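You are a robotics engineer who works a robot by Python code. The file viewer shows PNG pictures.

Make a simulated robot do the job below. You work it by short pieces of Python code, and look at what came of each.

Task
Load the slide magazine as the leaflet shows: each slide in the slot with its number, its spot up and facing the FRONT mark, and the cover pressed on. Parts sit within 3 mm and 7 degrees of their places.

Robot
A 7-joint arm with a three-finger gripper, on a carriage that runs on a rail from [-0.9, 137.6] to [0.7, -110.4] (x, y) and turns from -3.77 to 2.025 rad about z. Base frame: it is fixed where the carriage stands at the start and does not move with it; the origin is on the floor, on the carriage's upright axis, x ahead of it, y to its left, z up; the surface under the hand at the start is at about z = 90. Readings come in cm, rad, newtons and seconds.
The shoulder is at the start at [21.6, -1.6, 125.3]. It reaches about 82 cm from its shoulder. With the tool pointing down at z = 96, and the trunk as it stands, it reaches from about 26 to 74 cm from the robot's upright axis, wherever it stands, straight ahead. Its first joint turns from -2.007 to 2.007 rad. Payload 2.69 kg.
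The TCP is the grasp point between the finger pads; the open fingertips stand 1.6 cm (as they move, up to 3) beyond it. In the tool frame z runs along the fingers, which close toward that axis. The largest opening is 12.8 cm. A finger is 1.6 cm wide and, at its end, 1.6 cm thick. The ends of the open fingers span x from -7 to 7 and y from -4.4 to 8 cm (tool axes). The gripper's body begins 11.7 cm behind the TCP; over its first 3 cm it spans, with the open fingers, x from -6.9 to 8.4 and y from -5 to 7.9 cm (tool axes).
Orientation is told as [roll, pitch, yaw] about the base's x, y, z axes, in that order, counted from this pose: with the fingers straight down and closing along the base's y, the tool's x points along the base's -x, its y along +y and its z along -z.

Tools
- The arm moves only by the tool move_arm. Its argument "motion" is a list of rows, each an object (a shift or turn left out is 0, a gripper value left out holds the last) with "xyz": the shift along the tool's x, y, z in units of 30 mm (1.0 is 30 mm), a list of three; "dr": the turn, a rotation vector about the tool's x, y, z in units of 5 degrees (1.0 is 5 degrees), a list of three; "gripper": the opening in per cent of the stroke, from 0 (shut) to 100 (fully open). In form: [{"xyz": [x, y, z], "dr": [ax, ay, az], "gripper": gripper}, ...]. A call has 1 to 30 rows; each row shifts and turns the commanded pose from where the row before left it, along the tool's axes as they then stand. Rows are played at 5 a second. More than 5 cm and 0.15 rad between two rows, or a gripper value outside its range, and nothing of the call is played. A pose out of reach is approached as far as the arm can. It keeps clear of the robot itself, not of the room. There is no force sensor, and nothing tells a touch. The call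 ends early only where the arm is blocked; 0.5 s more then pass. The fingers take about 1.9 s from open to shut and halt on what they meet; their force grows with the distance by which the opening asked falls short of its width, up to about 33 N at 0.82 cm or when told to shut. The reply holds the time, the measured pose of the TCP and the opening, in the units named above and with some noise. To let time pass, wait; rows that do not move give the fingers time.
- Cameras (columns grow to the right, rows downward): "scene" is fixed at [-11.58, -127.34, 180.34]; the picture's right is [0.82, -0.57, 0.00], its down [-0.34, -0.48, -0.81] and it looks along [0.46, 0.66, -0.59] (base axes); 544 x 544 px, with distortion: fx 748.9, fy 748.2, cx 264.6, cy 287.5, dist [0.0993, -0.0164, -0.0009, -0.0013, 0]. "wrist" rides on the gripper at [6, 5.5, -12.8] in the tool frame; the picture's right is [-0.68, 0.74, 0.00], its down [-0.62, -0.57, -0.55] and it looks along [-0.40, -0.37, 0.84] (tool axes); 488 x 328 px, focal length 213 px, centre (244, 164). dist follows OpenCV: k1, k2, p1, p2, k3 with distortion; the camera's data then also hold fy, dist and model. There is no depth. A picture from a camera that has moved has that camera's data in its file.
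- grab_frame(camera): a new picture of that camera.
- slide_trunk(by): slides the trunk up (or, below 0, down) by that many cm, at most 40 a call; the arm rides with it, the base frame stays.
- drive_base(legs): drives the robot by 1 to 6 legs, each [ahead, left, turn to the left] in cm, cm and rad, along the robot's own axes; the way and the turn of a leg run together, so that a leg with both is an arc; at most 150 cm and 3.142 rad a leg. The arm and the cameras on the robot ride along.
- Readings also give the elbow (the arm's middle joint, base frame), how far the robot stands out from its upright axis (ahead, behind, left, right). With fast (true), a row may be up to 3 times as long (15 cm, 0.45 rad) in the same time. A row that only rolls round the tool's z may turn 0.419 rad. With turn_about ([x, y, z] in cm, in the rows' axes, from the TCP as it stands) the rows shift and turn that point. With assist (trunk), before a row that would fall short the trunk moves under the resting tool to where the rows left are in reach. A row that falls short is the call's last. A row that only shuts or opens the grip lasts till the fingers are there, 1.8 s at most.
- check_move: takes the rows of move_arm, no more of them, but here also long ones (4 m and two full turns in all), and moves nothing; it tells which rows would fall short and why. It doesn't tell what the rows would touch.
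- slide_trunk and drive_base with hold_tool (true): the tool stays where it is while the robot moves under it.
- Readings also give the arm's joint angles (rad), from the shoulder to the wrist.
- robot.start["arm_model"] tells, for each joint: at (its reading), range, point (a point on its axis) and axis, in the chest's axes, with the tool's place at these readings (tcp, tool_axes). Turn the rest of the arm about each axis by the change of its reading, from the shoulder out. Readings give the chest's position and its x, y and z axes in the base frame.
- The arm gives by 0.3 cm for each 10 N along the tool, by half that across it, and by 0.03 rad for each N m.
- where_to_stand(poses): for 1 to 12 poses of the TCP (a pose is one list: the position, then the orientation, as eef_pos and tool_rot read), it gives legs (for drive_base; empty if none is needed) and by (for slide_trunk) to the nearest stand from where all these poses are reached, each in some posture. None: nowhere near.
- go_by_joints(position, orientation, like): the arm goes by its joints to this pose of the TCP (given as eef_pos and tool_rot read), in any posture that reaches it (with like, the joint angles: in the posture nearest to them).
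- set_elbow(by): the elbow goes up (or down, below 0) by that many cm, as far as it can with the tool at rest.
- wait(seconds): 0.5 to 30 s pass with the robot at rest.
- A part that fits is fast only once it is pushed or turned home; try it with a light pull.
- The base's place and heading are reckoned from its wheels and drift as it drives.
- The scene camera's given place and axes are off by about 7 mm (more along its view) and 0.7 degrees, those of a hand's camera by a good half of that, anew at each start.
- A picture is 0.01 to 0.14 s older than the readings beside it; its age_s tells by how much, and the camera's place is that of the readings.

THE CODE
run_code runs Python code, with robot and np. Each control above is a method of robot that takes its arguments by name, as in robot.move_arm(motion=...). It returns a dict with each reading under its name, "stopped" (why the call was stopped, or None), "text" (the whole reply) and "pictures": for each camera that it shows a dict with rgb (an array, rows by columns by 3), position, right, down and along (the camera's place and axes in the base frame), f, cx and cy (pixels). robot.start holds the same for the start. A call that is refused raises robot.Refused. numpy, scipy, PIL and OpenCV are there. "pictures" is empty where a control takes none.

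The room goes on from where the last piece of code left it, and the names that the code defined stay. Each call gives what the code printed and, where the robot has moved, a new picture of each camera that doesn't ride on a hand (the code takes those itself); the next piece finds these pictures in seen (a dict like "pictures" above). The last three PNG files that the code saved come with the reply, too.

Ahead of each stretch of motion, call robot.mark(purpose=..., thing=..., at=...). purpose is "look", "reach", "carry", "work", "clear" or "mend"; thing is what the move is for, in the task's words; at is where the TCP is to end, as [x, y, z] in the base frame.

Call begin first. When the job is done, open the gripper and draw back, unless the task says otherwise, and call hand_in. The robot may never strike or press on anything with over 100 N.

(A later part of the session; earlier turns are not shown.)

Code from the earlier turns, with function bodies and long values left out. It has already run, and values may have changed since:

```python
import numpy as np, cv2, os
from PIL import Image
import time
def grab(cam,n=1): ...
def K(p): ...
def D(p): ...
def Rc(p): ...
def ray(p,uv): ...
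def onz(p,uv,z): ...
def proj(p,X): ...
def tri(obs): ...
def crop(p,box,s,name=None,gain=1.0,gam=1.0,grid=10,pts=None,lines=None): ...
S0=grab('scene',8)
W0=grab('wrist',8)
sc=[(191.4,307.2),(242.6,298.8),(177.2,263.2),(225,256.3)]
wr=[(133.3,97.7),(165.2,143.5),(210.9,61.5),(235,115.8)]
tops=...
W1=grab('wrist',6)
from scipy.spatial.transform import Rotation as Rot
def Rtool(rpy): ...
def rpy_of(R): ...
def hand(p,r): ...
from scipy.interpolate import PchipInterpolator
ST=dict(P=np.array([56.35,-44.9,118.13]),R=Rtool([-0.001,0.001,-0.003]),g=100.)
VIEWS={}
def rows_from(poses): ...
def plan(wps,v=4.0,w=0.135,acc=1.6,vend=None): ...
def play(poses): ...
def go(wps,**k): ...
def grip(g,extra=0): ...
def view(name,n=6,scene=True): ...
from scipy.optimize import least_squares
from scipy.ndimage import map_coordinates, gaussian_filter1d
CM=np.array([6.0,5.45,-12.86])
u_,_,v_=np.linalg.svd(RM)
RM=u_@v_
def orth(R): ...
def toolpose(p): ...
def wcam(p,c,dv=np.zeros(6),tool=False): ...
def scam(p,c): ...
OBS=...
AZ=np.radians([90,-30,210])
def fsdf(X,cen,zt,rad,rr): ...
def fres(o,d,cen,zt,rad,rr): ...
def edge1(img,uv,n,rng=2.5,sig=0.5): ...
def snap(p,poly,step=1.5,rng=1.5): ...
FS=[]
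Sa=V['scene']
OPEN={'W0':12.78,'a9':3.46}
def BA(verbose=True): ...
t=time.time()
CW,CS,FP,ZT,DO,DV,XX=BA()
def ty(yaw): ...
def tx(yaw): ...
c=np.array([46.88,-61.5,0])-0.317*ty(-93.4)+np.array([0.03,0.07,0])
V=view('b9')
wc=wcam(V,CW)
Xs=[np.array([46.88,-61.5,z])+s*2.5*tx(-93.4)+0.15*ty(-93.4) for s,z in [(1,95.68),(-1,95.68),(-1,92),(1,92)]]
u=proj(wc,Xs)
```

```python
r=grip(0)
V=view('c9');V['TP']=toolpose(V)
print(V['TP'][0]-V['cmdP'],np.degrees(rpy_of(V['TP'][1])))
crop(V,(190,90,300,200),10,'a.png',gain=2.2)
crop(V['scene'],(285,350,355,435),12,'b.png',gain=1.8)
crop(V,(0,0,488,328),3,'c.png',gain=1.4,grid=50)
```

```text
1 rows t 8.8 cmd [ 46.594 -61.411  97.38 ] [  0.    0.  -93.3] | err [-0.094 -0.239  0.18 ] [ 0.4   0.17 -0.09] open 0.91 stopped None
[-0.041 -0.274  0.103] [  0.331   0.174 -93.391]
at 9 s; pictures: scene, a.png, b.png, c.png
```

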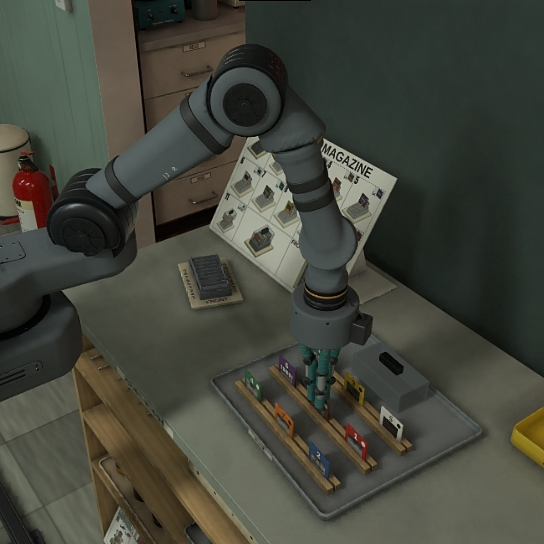

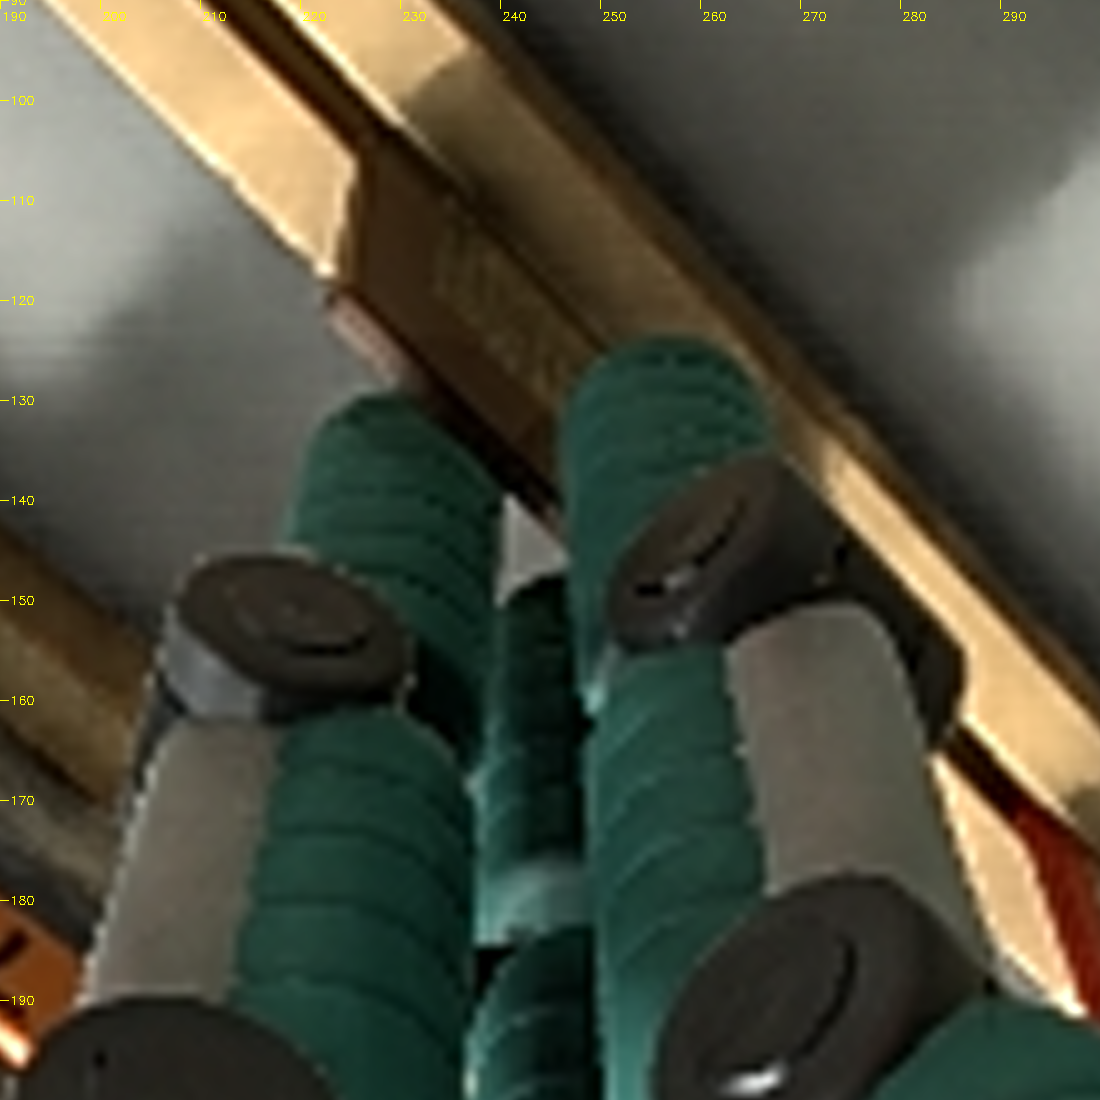

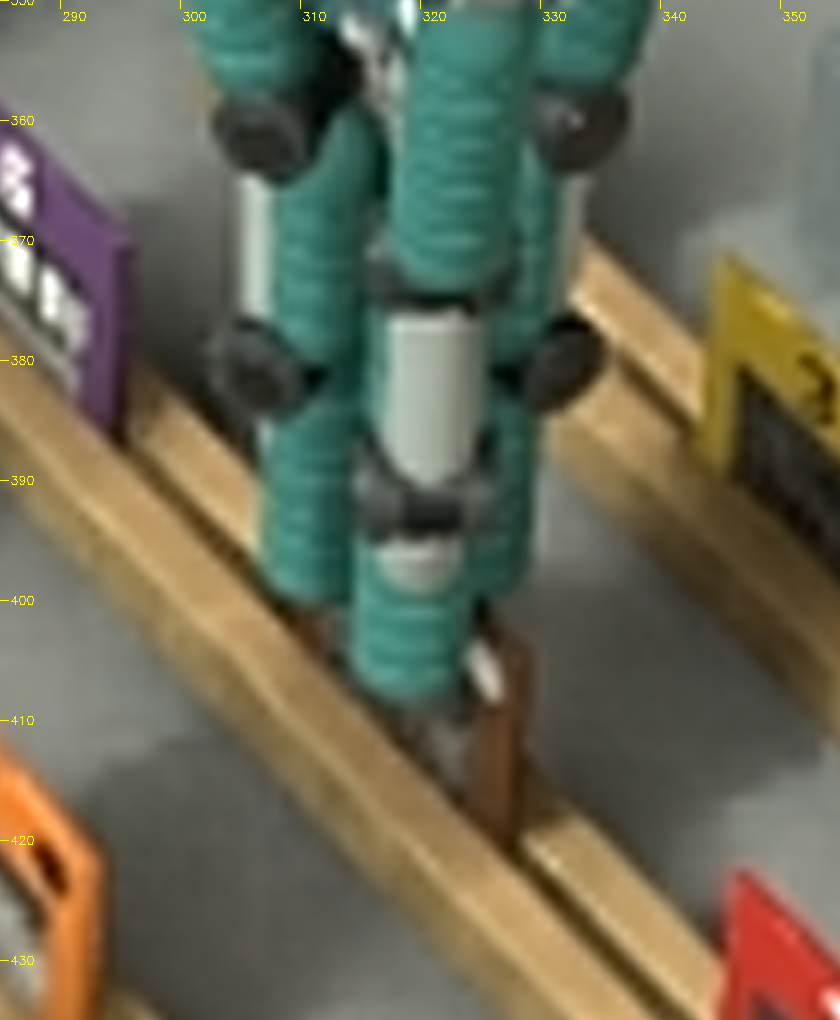

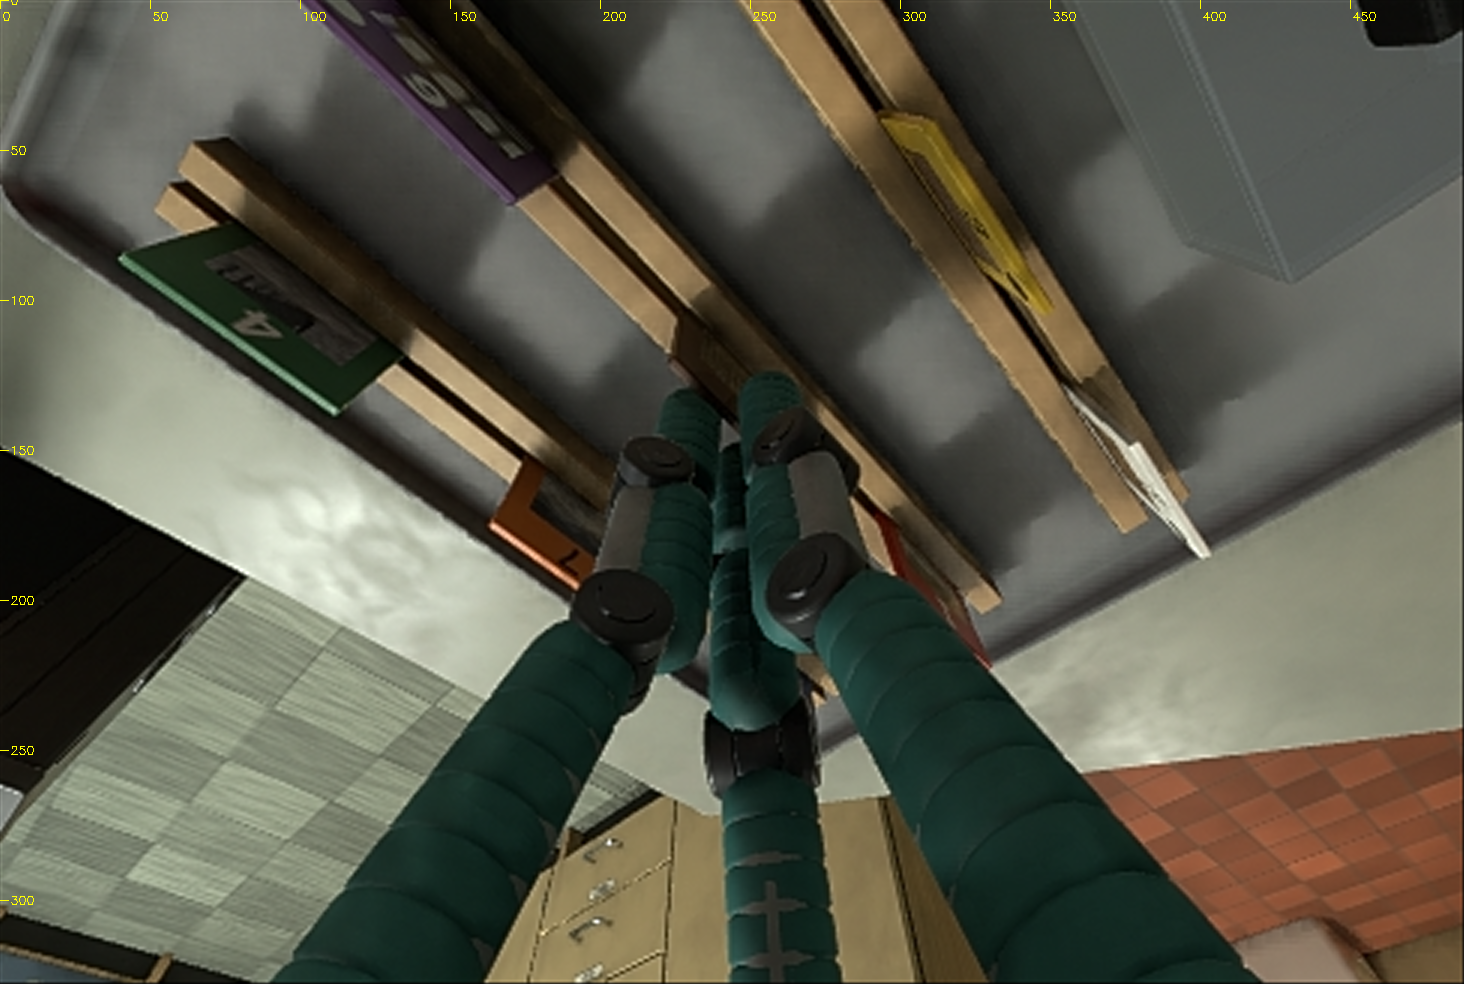

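```python
MC=np.array([52.53,-18.14,0]);MY=-20.0
h=MC+4.8*ty(MY)-0.317*ty(MY)
robot.mark(purpose='carry',thing='slide 9',at=[h[0],h[1],97.8])
P=ST['P'];RND=3.0
pl=plan([([P[0],P[1],100],-93.3,0,1.6),([P[0],P[1],105.5],-93.3,0),([h[0]-0.5,h[1]-3,105.5],MY,0),([h[0],h[1],103],MY,0)])
print(robot.check_move(motion=rows_from(pl))['text'])
r=play(pl)
V=view('d9');V['TP']=toolpose(V)
print(V['TP'][0]-V['cmdP'],np.degrees(rpy_of(V['TP'][1])))
crop(V,(0,0,488,328),3,'a.png',gain=1.4,grid=50)
crop(V,(130,50,310,200),7,'b.png',gain=2)
crop(V['scene'],(170,210,255,320),11,'c.png',gain=1.8)
```

```text
every row is in reach
18 rows t 12.8 cmd [ 54.063 -13.927 103.   ] [  0.   0. -20.] | err [-0.023  0.087  0.02 ] [ 0.17  0.   -0.28] open 0.91 stopped None
[-0.031  0.008  0.014] [  0.117  -0.014 -20.259]
at 13 s; pictures: scene, a.png, b.png, c.png
```

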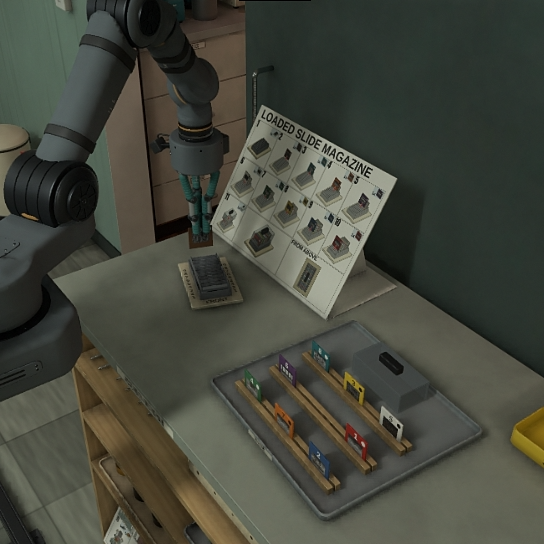

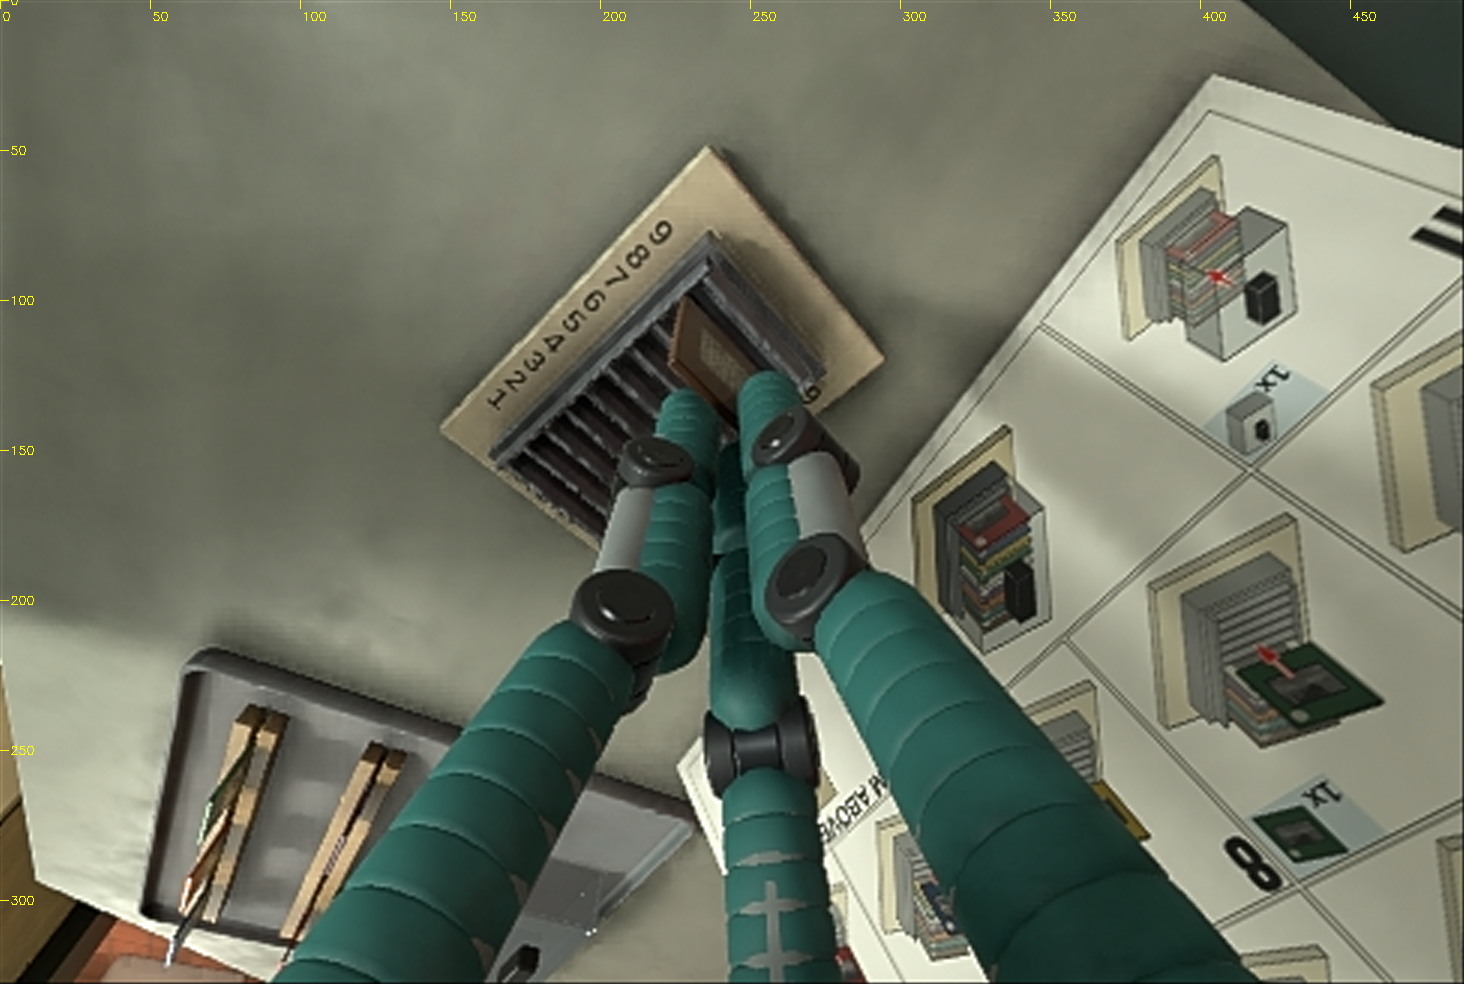

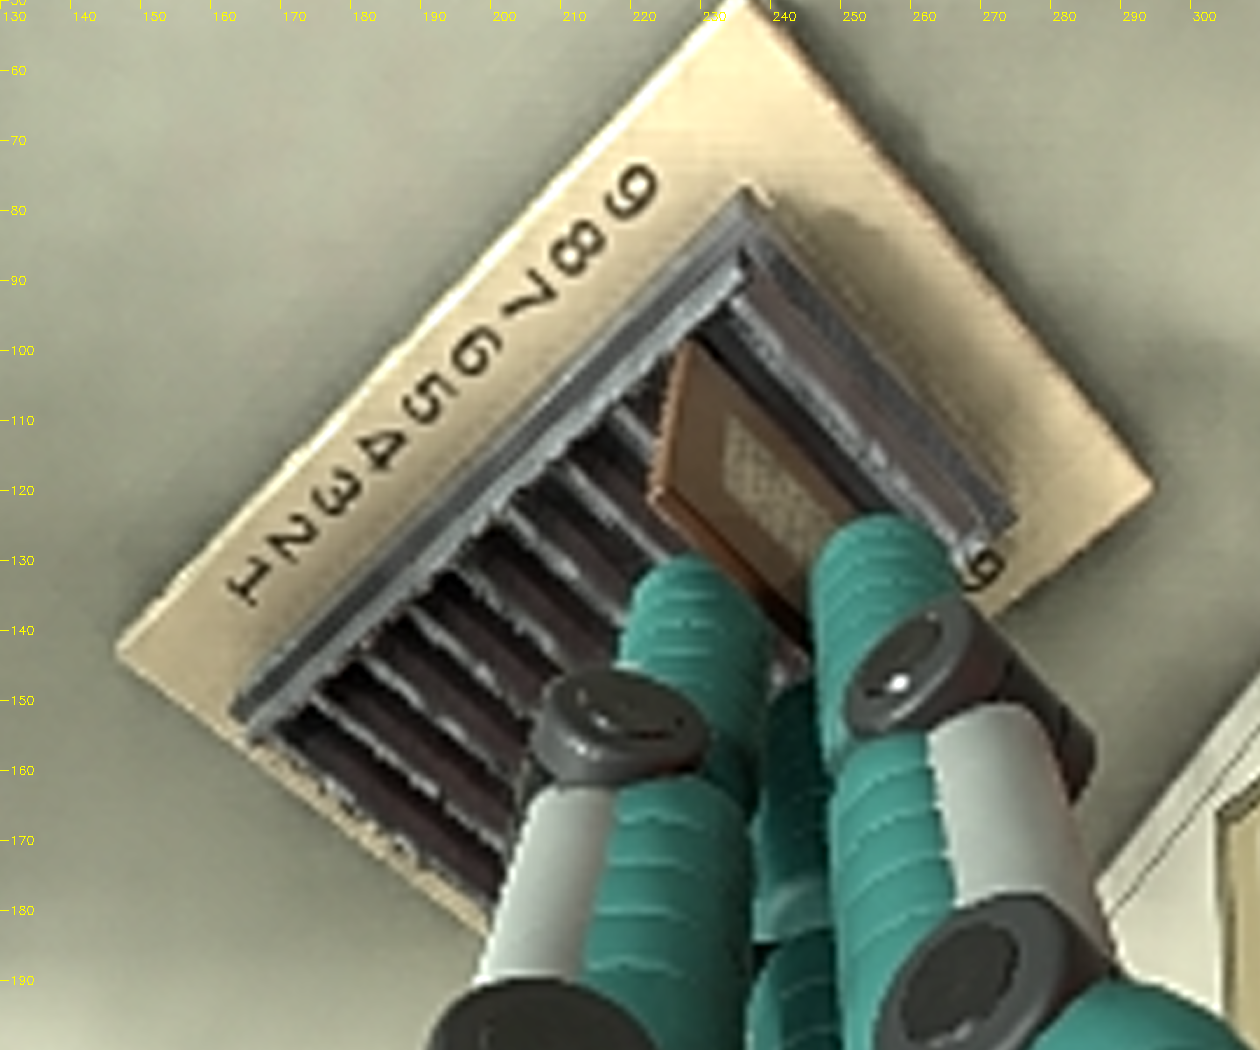

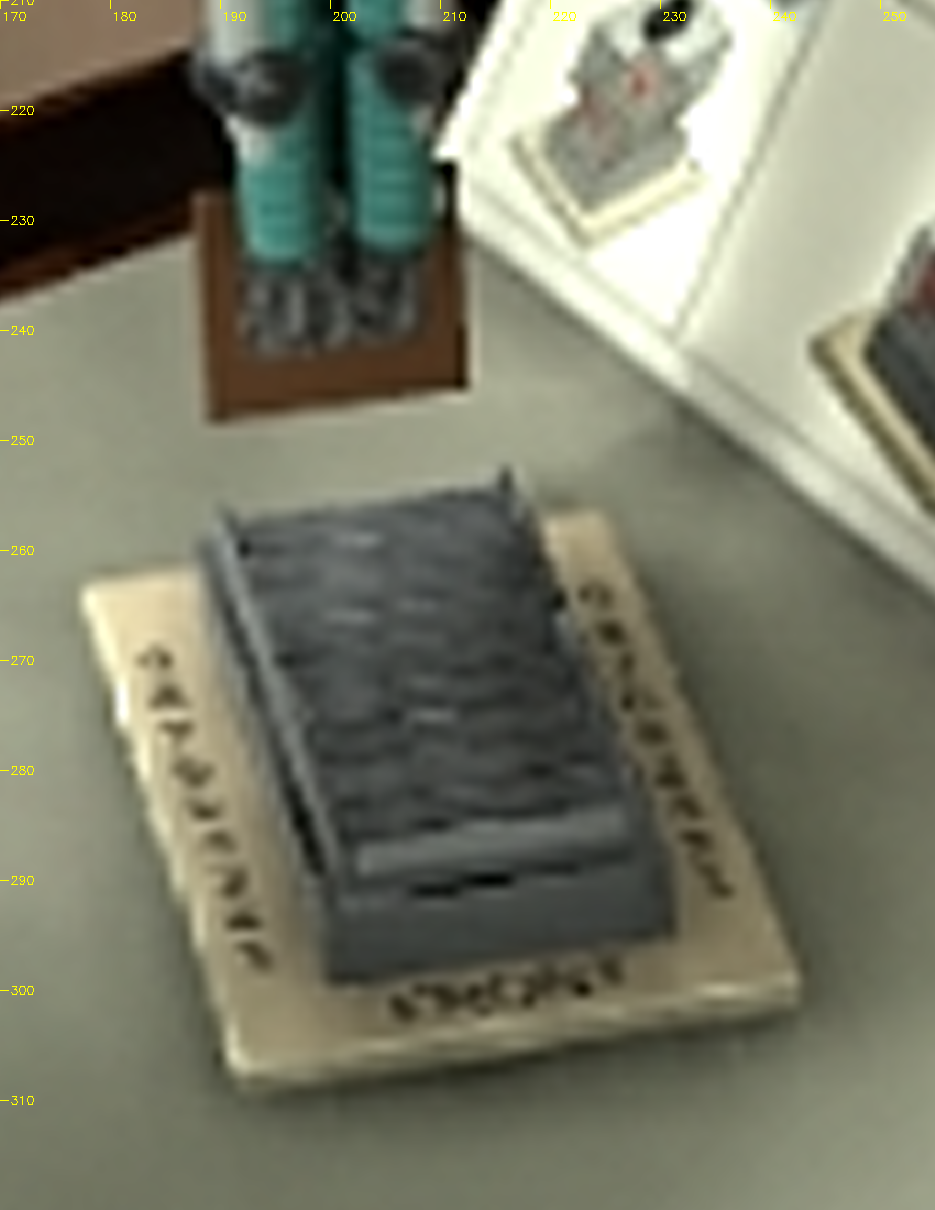

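```python
V=view('d9',16);V['TP']=toolpose(V)
crop(V,(205,40,300,140),12,'a.png',gain=1.5,gam=0.7,grid=5)
crop(V,(140,100,225,190),13,'b.png',gain=1.5,gam=0.7,grid=5)
crop(V,(45,210,145,325),10,'c.png',gain=1.5,gam=0.9,grid=5)
```

```text
at 13 s; pictures: a.png, b.png, c.png
```

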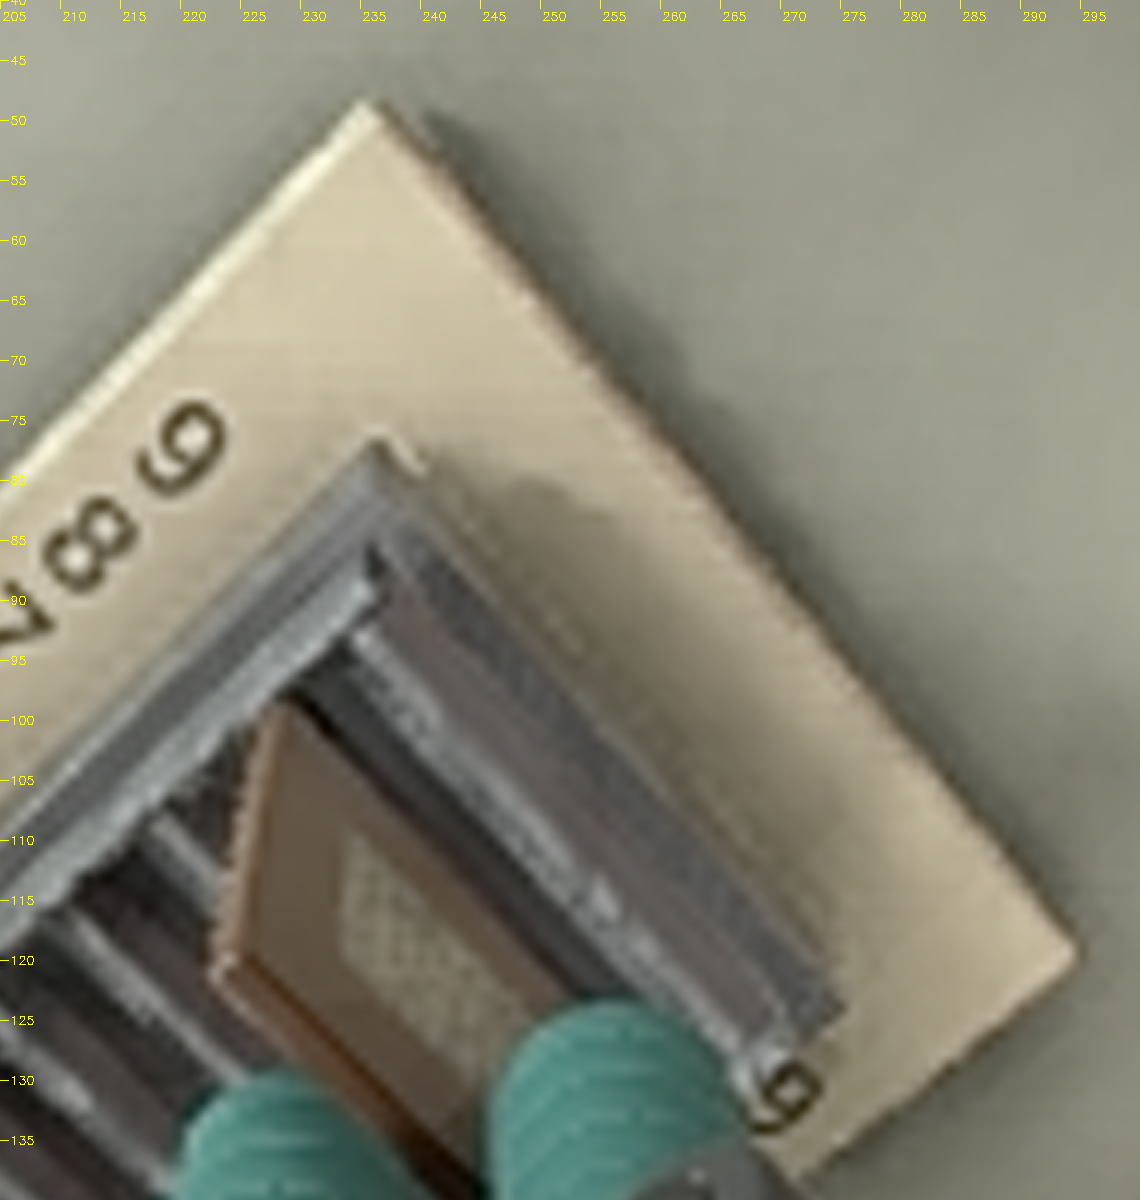

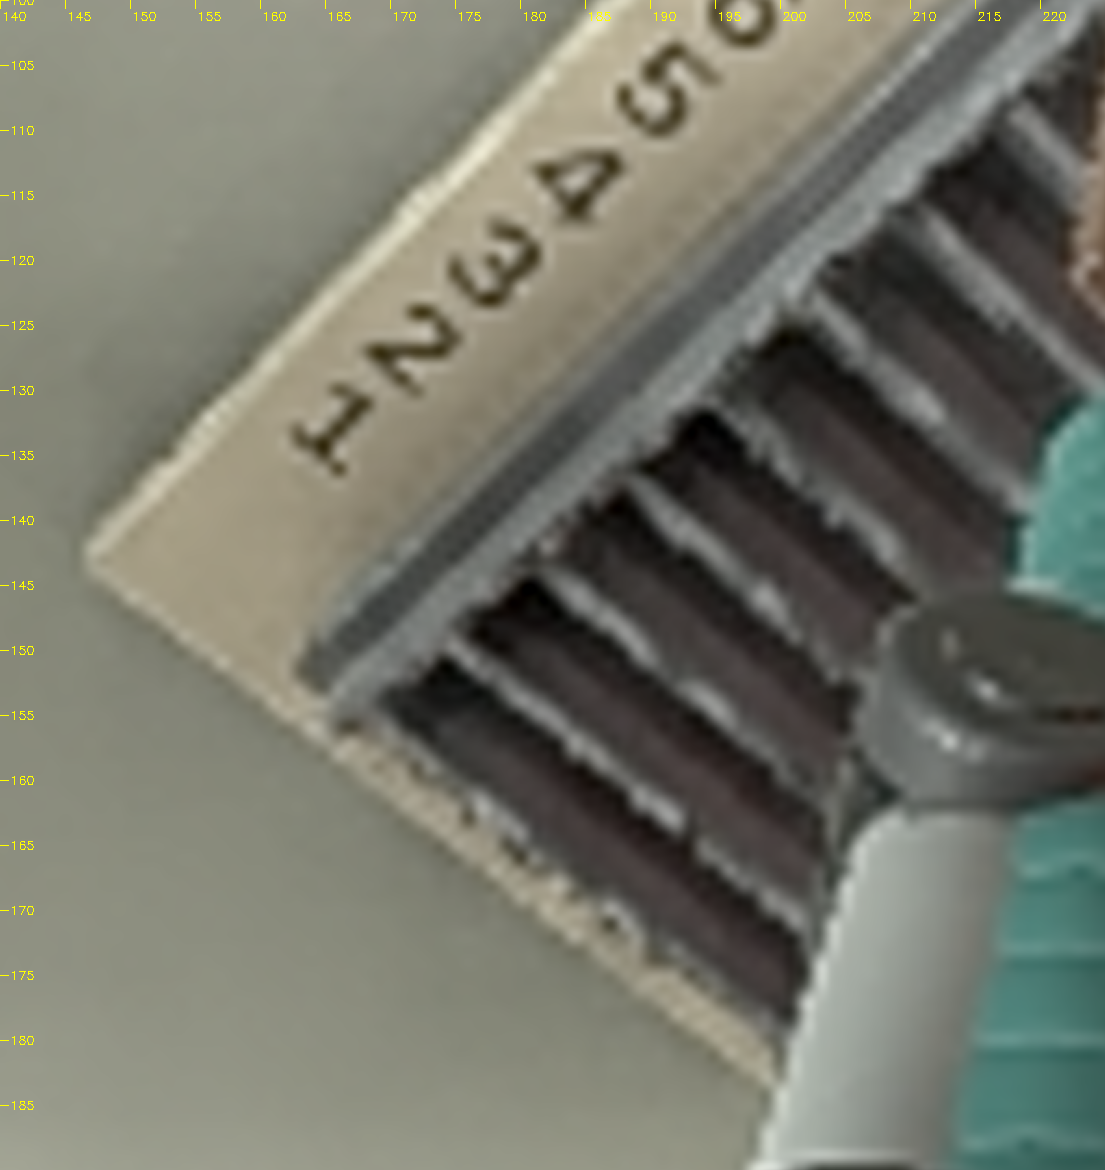

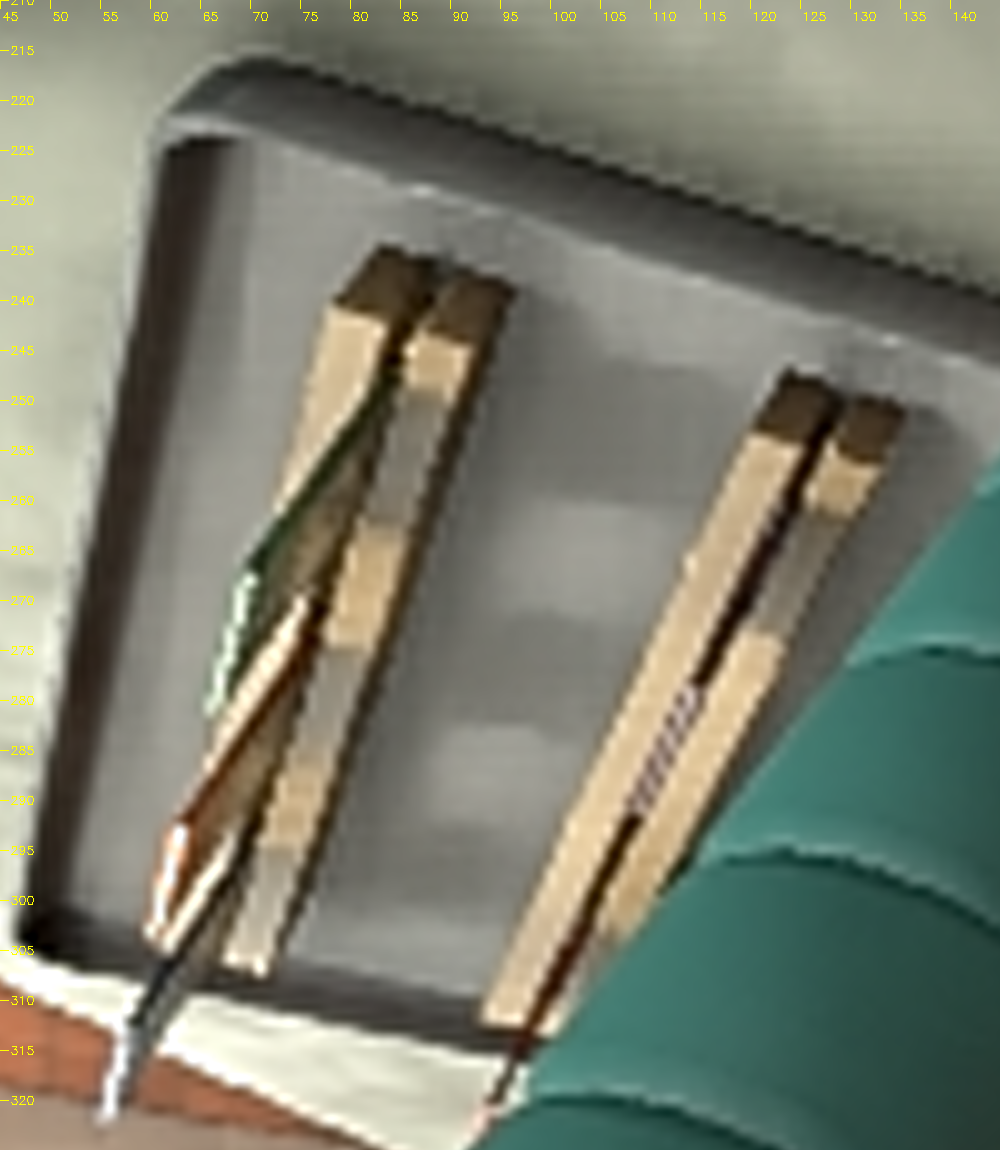

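```python
OBS['d9']={'mFL':(146.3,143.3),'mBL':(235.8,48.2),'mBR':(294.8,119.3),'r1a':(78,240.7),'r1b':(83.9,242.2),'r1c':(86,243),'r1d':(92.3,244.6),'r2a':(120.3,253.3),'r2b':(125.6,254.6),'4p':(69.6,267.3),'4m':(66.2,281.5),'7p':(63,292.5),'2m':(55.6,322),'s1d':(71.8,307.7),'6p':(113.8,279),'6m':(108.3,291.5),
 'bBL':(236.5,76.5),'bBR':(275.7,124),'hBL':(236,87.5),'hBR':(268,129),'hFL':(165.7,155.5)}
OBS['W0'].update({'bBL':(207.3,77.7),'bBR':(222,113),'hBL':(204,83),'hBR':(217,114.3),'hFL':(146.3,109.5),'hFR':(164.3,136)})
OBS['S'].update({'hBL':(190.3,256.2),'hBR':(216,252.3),'hFL':(200.5,285.5),'hFR':(226.3,279.7)})
OPEN['d9']=0.91
FS.append(('d9','w',0,snap(V,[(246.3,144),(245.7,136),(246.7,129.5),(250.5,125),(256.5,123.3),(262,125),(265.3,129)])))
FS.append(('d9','w',1,snap(V,[(218.7,143),(219.5,137),(221.5,132.5),(225,129.8),(228.5,129.2)])))
Sa=V['scene']
FS.append(('d9','s',1,snap(Sa,[(191.8,226),(192.1,231.3),(193.5,233.5),(196,234),(198.5,233),(199.3,230)],1,1)))
FS.append(('d9','s',2,snap(Sa,[(202.2,229),(203,232),(205.5,232.8),(208,231.8),(209,229),(208.8,224)],1,1)))
CW,CS,FP,ZT,DO,DV,XX=BA()
for n in XX: print(n,XX[n])
```

```text
cw [-0.228 -0.407  0.461] [-0.083 -0.094 -0.328] sd [0.041 0.029 0.146] [0.089 0.132 0.059]
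cs [0.176 0.073 0.411] [ 0.005 -0.225 -0.702]
finger [ 0.781  0.579 -0.024] {'W0': np.float64(1.5789651531840847), 'a9': np.float64(2.9324716997622016), 'd9': np.float64(2.70611981627978)} {'W0': np.float64(0.0008615889447617083), 'a9': np.float64(0.0254017418897217), 'd9': np.float64(-0.03608670339788254)}
{'S': 0.74, 'W0': 0.8, 'W1': 0.6, 'a9': 0.48, 'd9': 0.62, 'f0': 0.72, 'f1': 1.0, 'f2': 0.93, 'f3': 0.8, 'f4': 1.25, 'f5': 0.94, 'f6': 0.43, 'f7': 1.29, 'f8': 0.22, 'f9': 0.65, 'f10': 0.83, 'f11': 1.26, 'f12': 0.9, 'f13': 0.93, 'pr': 0.88, 'pv': 0.82, 'len': 0.96}
W0 [ 0.031 -0.016 -0.02 ] [ 0.014 -0.026 -0.107]
W1 [-0.007 -0.062 -0.028] [0.012 0.001 0.006]
a9 [ 0.071  0.001 -0.001] [-0.007 -0.024 -0.032]
d9 [-0.043  0.051  0.07 ] [-0.088  0.038 -0.021]
2m [ 39.312 -73.015  95.837]
2p [ 39.592 -68.142  95.843]
3m [ 53.748 -64.355  95.814]
3p [ 54.102 -59.468  95.693]
4m [ 40.414 -54.115  95.816]
4p [ 40.685 -49.231  95.784]
5m [ 53.177 -73.828  95.879]
5p [ 53.484 -68.922  95.833]
6m [ 47.401 -54.465  95.808]
6p [ 47.679 -49.637  95.793]
7m [ 39.92  -63.351  96.061]
7p [ 40.118 -58.638  95.775]
8m [ 54.347 -54.931  95.734]
8p [ 54.63  -49.981  95.745]
9p [ 47.099 -59.066  95.707]
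bBL [ 51.951 -11.682  90.946]
bBR [ 57.67  -13.509  93.857]
hBL [ 52.153 -12.077  93.831]
hBR [ 57.176 -14.311  94.092]
hFL [ 48.258 -22.672  94.159]
hFR [ 53.349 -24.329  94.463]
mBL [50.65  -9.269 91.131]
mBR [ 60.348 -12.799  91.071]
mFL [ 45.202 -24.242  91.118]
mFR [ 54.826 -27.724  91.129]
r1a [ 39.572 -47.621  92.139]
r1b [ 40.517 -47.652  92.154]
r1c [ 40.935 -47.684  92.118]
r1d [ 41.854 -47.734  92.107]
r2a [ 46.597 -47.973  92.096]
r2b [ 47.571 -48.045  92.118]
r3a [ 53.541 -48.341  92.036]
r3b [ 54.546 -48.468  92.083]
s1c [ 39.379 -74.564  92.215]
s1d [ 40.379 -74.637  92.237]
s3a [ 51.94  -75.278  92.165]
s3b [ 52.828 -75.347  92.228]
s3d [ 54.262 -75.404  92.219]
at 13 s; pictures: none, as the robot has not moved
```

```python
Pm=np.array([XX[k] for k in ['mFL','mFR','mBL','mBR']]);MC=Pm.mean(0);ZP=MC[2];MC[2]=0
a=(Pm[2]+Pm[3]-Pm[0]-Pm[1])/2;b=(Pm[1]+Pm[3]-Pm[0]-Pm[2])/2
print(MC,ZP,np.linalg.norm(a),np.linalg.norm(b),np.degrees(np.arctan2(a[1],a[0]))-90,np.degrees(np.arctan2(b[1],b[0])))
MY=-19.9
def m2w(u,v,z): return MC+np.multiply.outer(u,-tx(MY))+np.multiply.outer(v,ty(MY))+np.multiply.outer(z,[0,0,1.])
def w2m(X): X=np.array(X)-MC;return np.stack([X@-tx(MY),X@ty(MY),X[...,2]],-1)
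for n in ['bBL','hBL','hBR','hFL','hFR']: print(n,w2m(XX[n]))
def rect(c,z,ur=(-5.5,5.5),vr=(-8.5,8.5),s=60,gain=1.5,gam=0.7,f=None):
    U,Vv=np.meshgrid(np.arange(ur[0],ur[1],1/s),np.arange(vr[1],vr[0],-1/s))
    X=(f or m2w)(U,Vv,np.full(U.shape,z));uv=proj(c,X.reshape(-1,3)).reshape(U.shape+(2,)).astype(np.float32)
    im=np.clip(255*(np.clip(c['rgb']*gain/255.,0,1))**gam,0,255).astype(np.uint8)
    o=np.ascontiguousarray(cv2.remap(im,uv[...,0],uv[...,1],cv2.INTER_CUBIC))
    for v in range(int(np.ceil(vr[0])),int(vr[1])+1):
        y=int((vr[1]-v)*s);cv2.line(o,(0,y),(12,y),(255,255,0),1);cv2.putText(o,str(v),(14,y+4),0,0.45,(255,255,0),1)
    for u in range(int(np.ceil(ur[0])),int(ur[1])+1):
        x=int((u-ur[0])*s);cv2.line(o,(x,0),(x,12),(255,255,0),1);cv2.putText(o,str(u),(x-4,26),0,0.45,(255,255,0),1)
    return o
c9=wcam(VIEWS['d9'],CW,DV['d9']);c0=wcam(W0,CW,DV['W0']);cS=scam(S0,CS)
Image.fromarray(np.hstack([rect(c9,ZP),rect(c0,ZP)])).save('a.png')
Image.fromarray(np.hstack([rect(c,93.8,(-4,4),(-7,7),65) for c in (c9,c0,cS)])).save('b.png')
print(w2m(c9['position']),w2m(c0['position']),w2m(cS['position']))
```

```text
[ 52.757 -18.509   0.   ] 91.11253872923959 15.9237001759429 10.277609406670367 -20.146732214755403 -19.946516067619136
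bBL [-3.081  6.145 90.946]
hBL [-2.757  5.843 93.831]
hBR [ 2.726  5.451 94.092]
hFL [-2.813 -5.446 94.159]
hFR [ 2.538 -5.271 94.463]
[ -6.16    9.859 115.483] [ -7.947  14.91  130.508] [ -23.311 -124.103  180.751]
at 13 s; pictures: a.png, b.png
```

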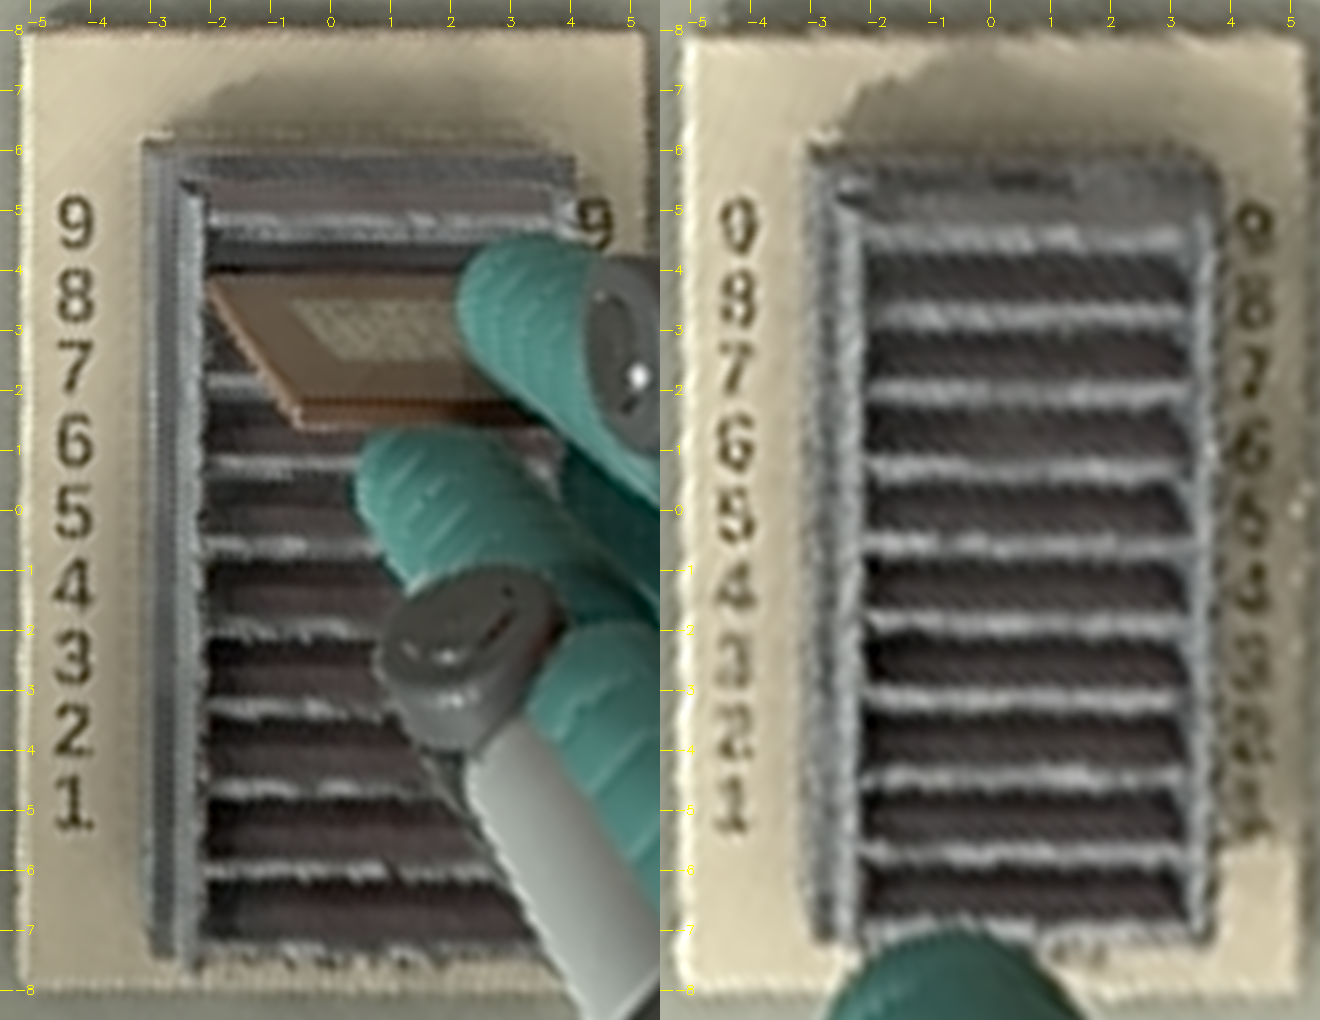

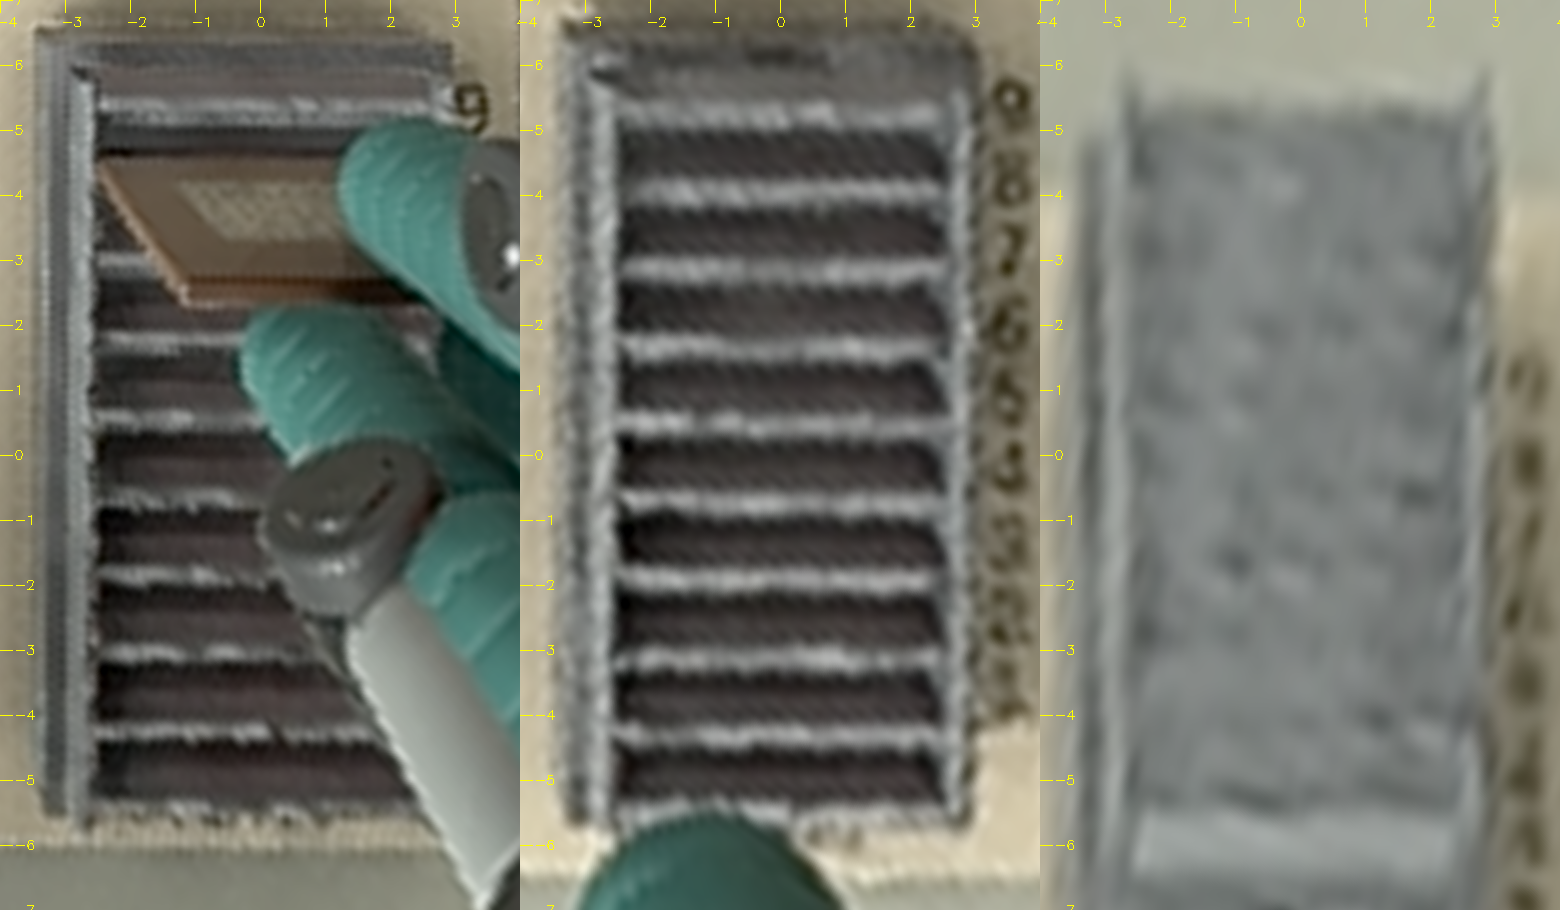

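```python
TH=0.3
def slide_pts(s):
    # s: x,y,z of top-edge centre in the tool frame, tilt about x, tilt about y
    R=Rot.from_rotvec([s[3],s[4],0]).as_matrix()
    L=np.array([[x,y,z] for z in (0,5) for y in (TH/2,-TH/2) for x in (2.5,-2.5)])
    return s[:3]+L@R.T
BE=[(0,1),(2,3),(0,2),(1,3),(4,5),(6,7),(4,6),(5,7),(0,4),(1,5),(2,6),(3,7)]
def show_slide(V,s,dv=np.zeros(6),names=('a.png','b.png')):
    L=slide_pts(s);u=proj(wcam(V,CW,tool=True),L)
    crop(V,(210,88,262,152),16,names[0],gain=1.6,gam=0.7,grid=5,lines=[(u[i],u[j]) for i,j in [(0,1),(2,3),(0,2),(4,5),(4,6),(0,4),(2,6)]])
    if names[1]:
        P,R=V['TP'];P=P+dv[:3];R=Rot.from_rotvec(dv[3:]).as_matrix()@R
        u=proj(scam(S0,CS),P+L@R.T);c=u.mean(0)
        crop(V['scene'],(c[0]-22,c[1]-22,c[0]+22,c[1]+22),20,names[1],gain=1.6,gam=0.7,grid=5,lines=[(u[i],u[j]) for i,j in [(0,1),(6,7),(2,6),(3,7)]])
s9=np.array([0.2,0.31,1.75,0,0])
show_slide(V,s9,DV['d9'])
```

```text
at 13 s; pictures: a.png, b.png
```

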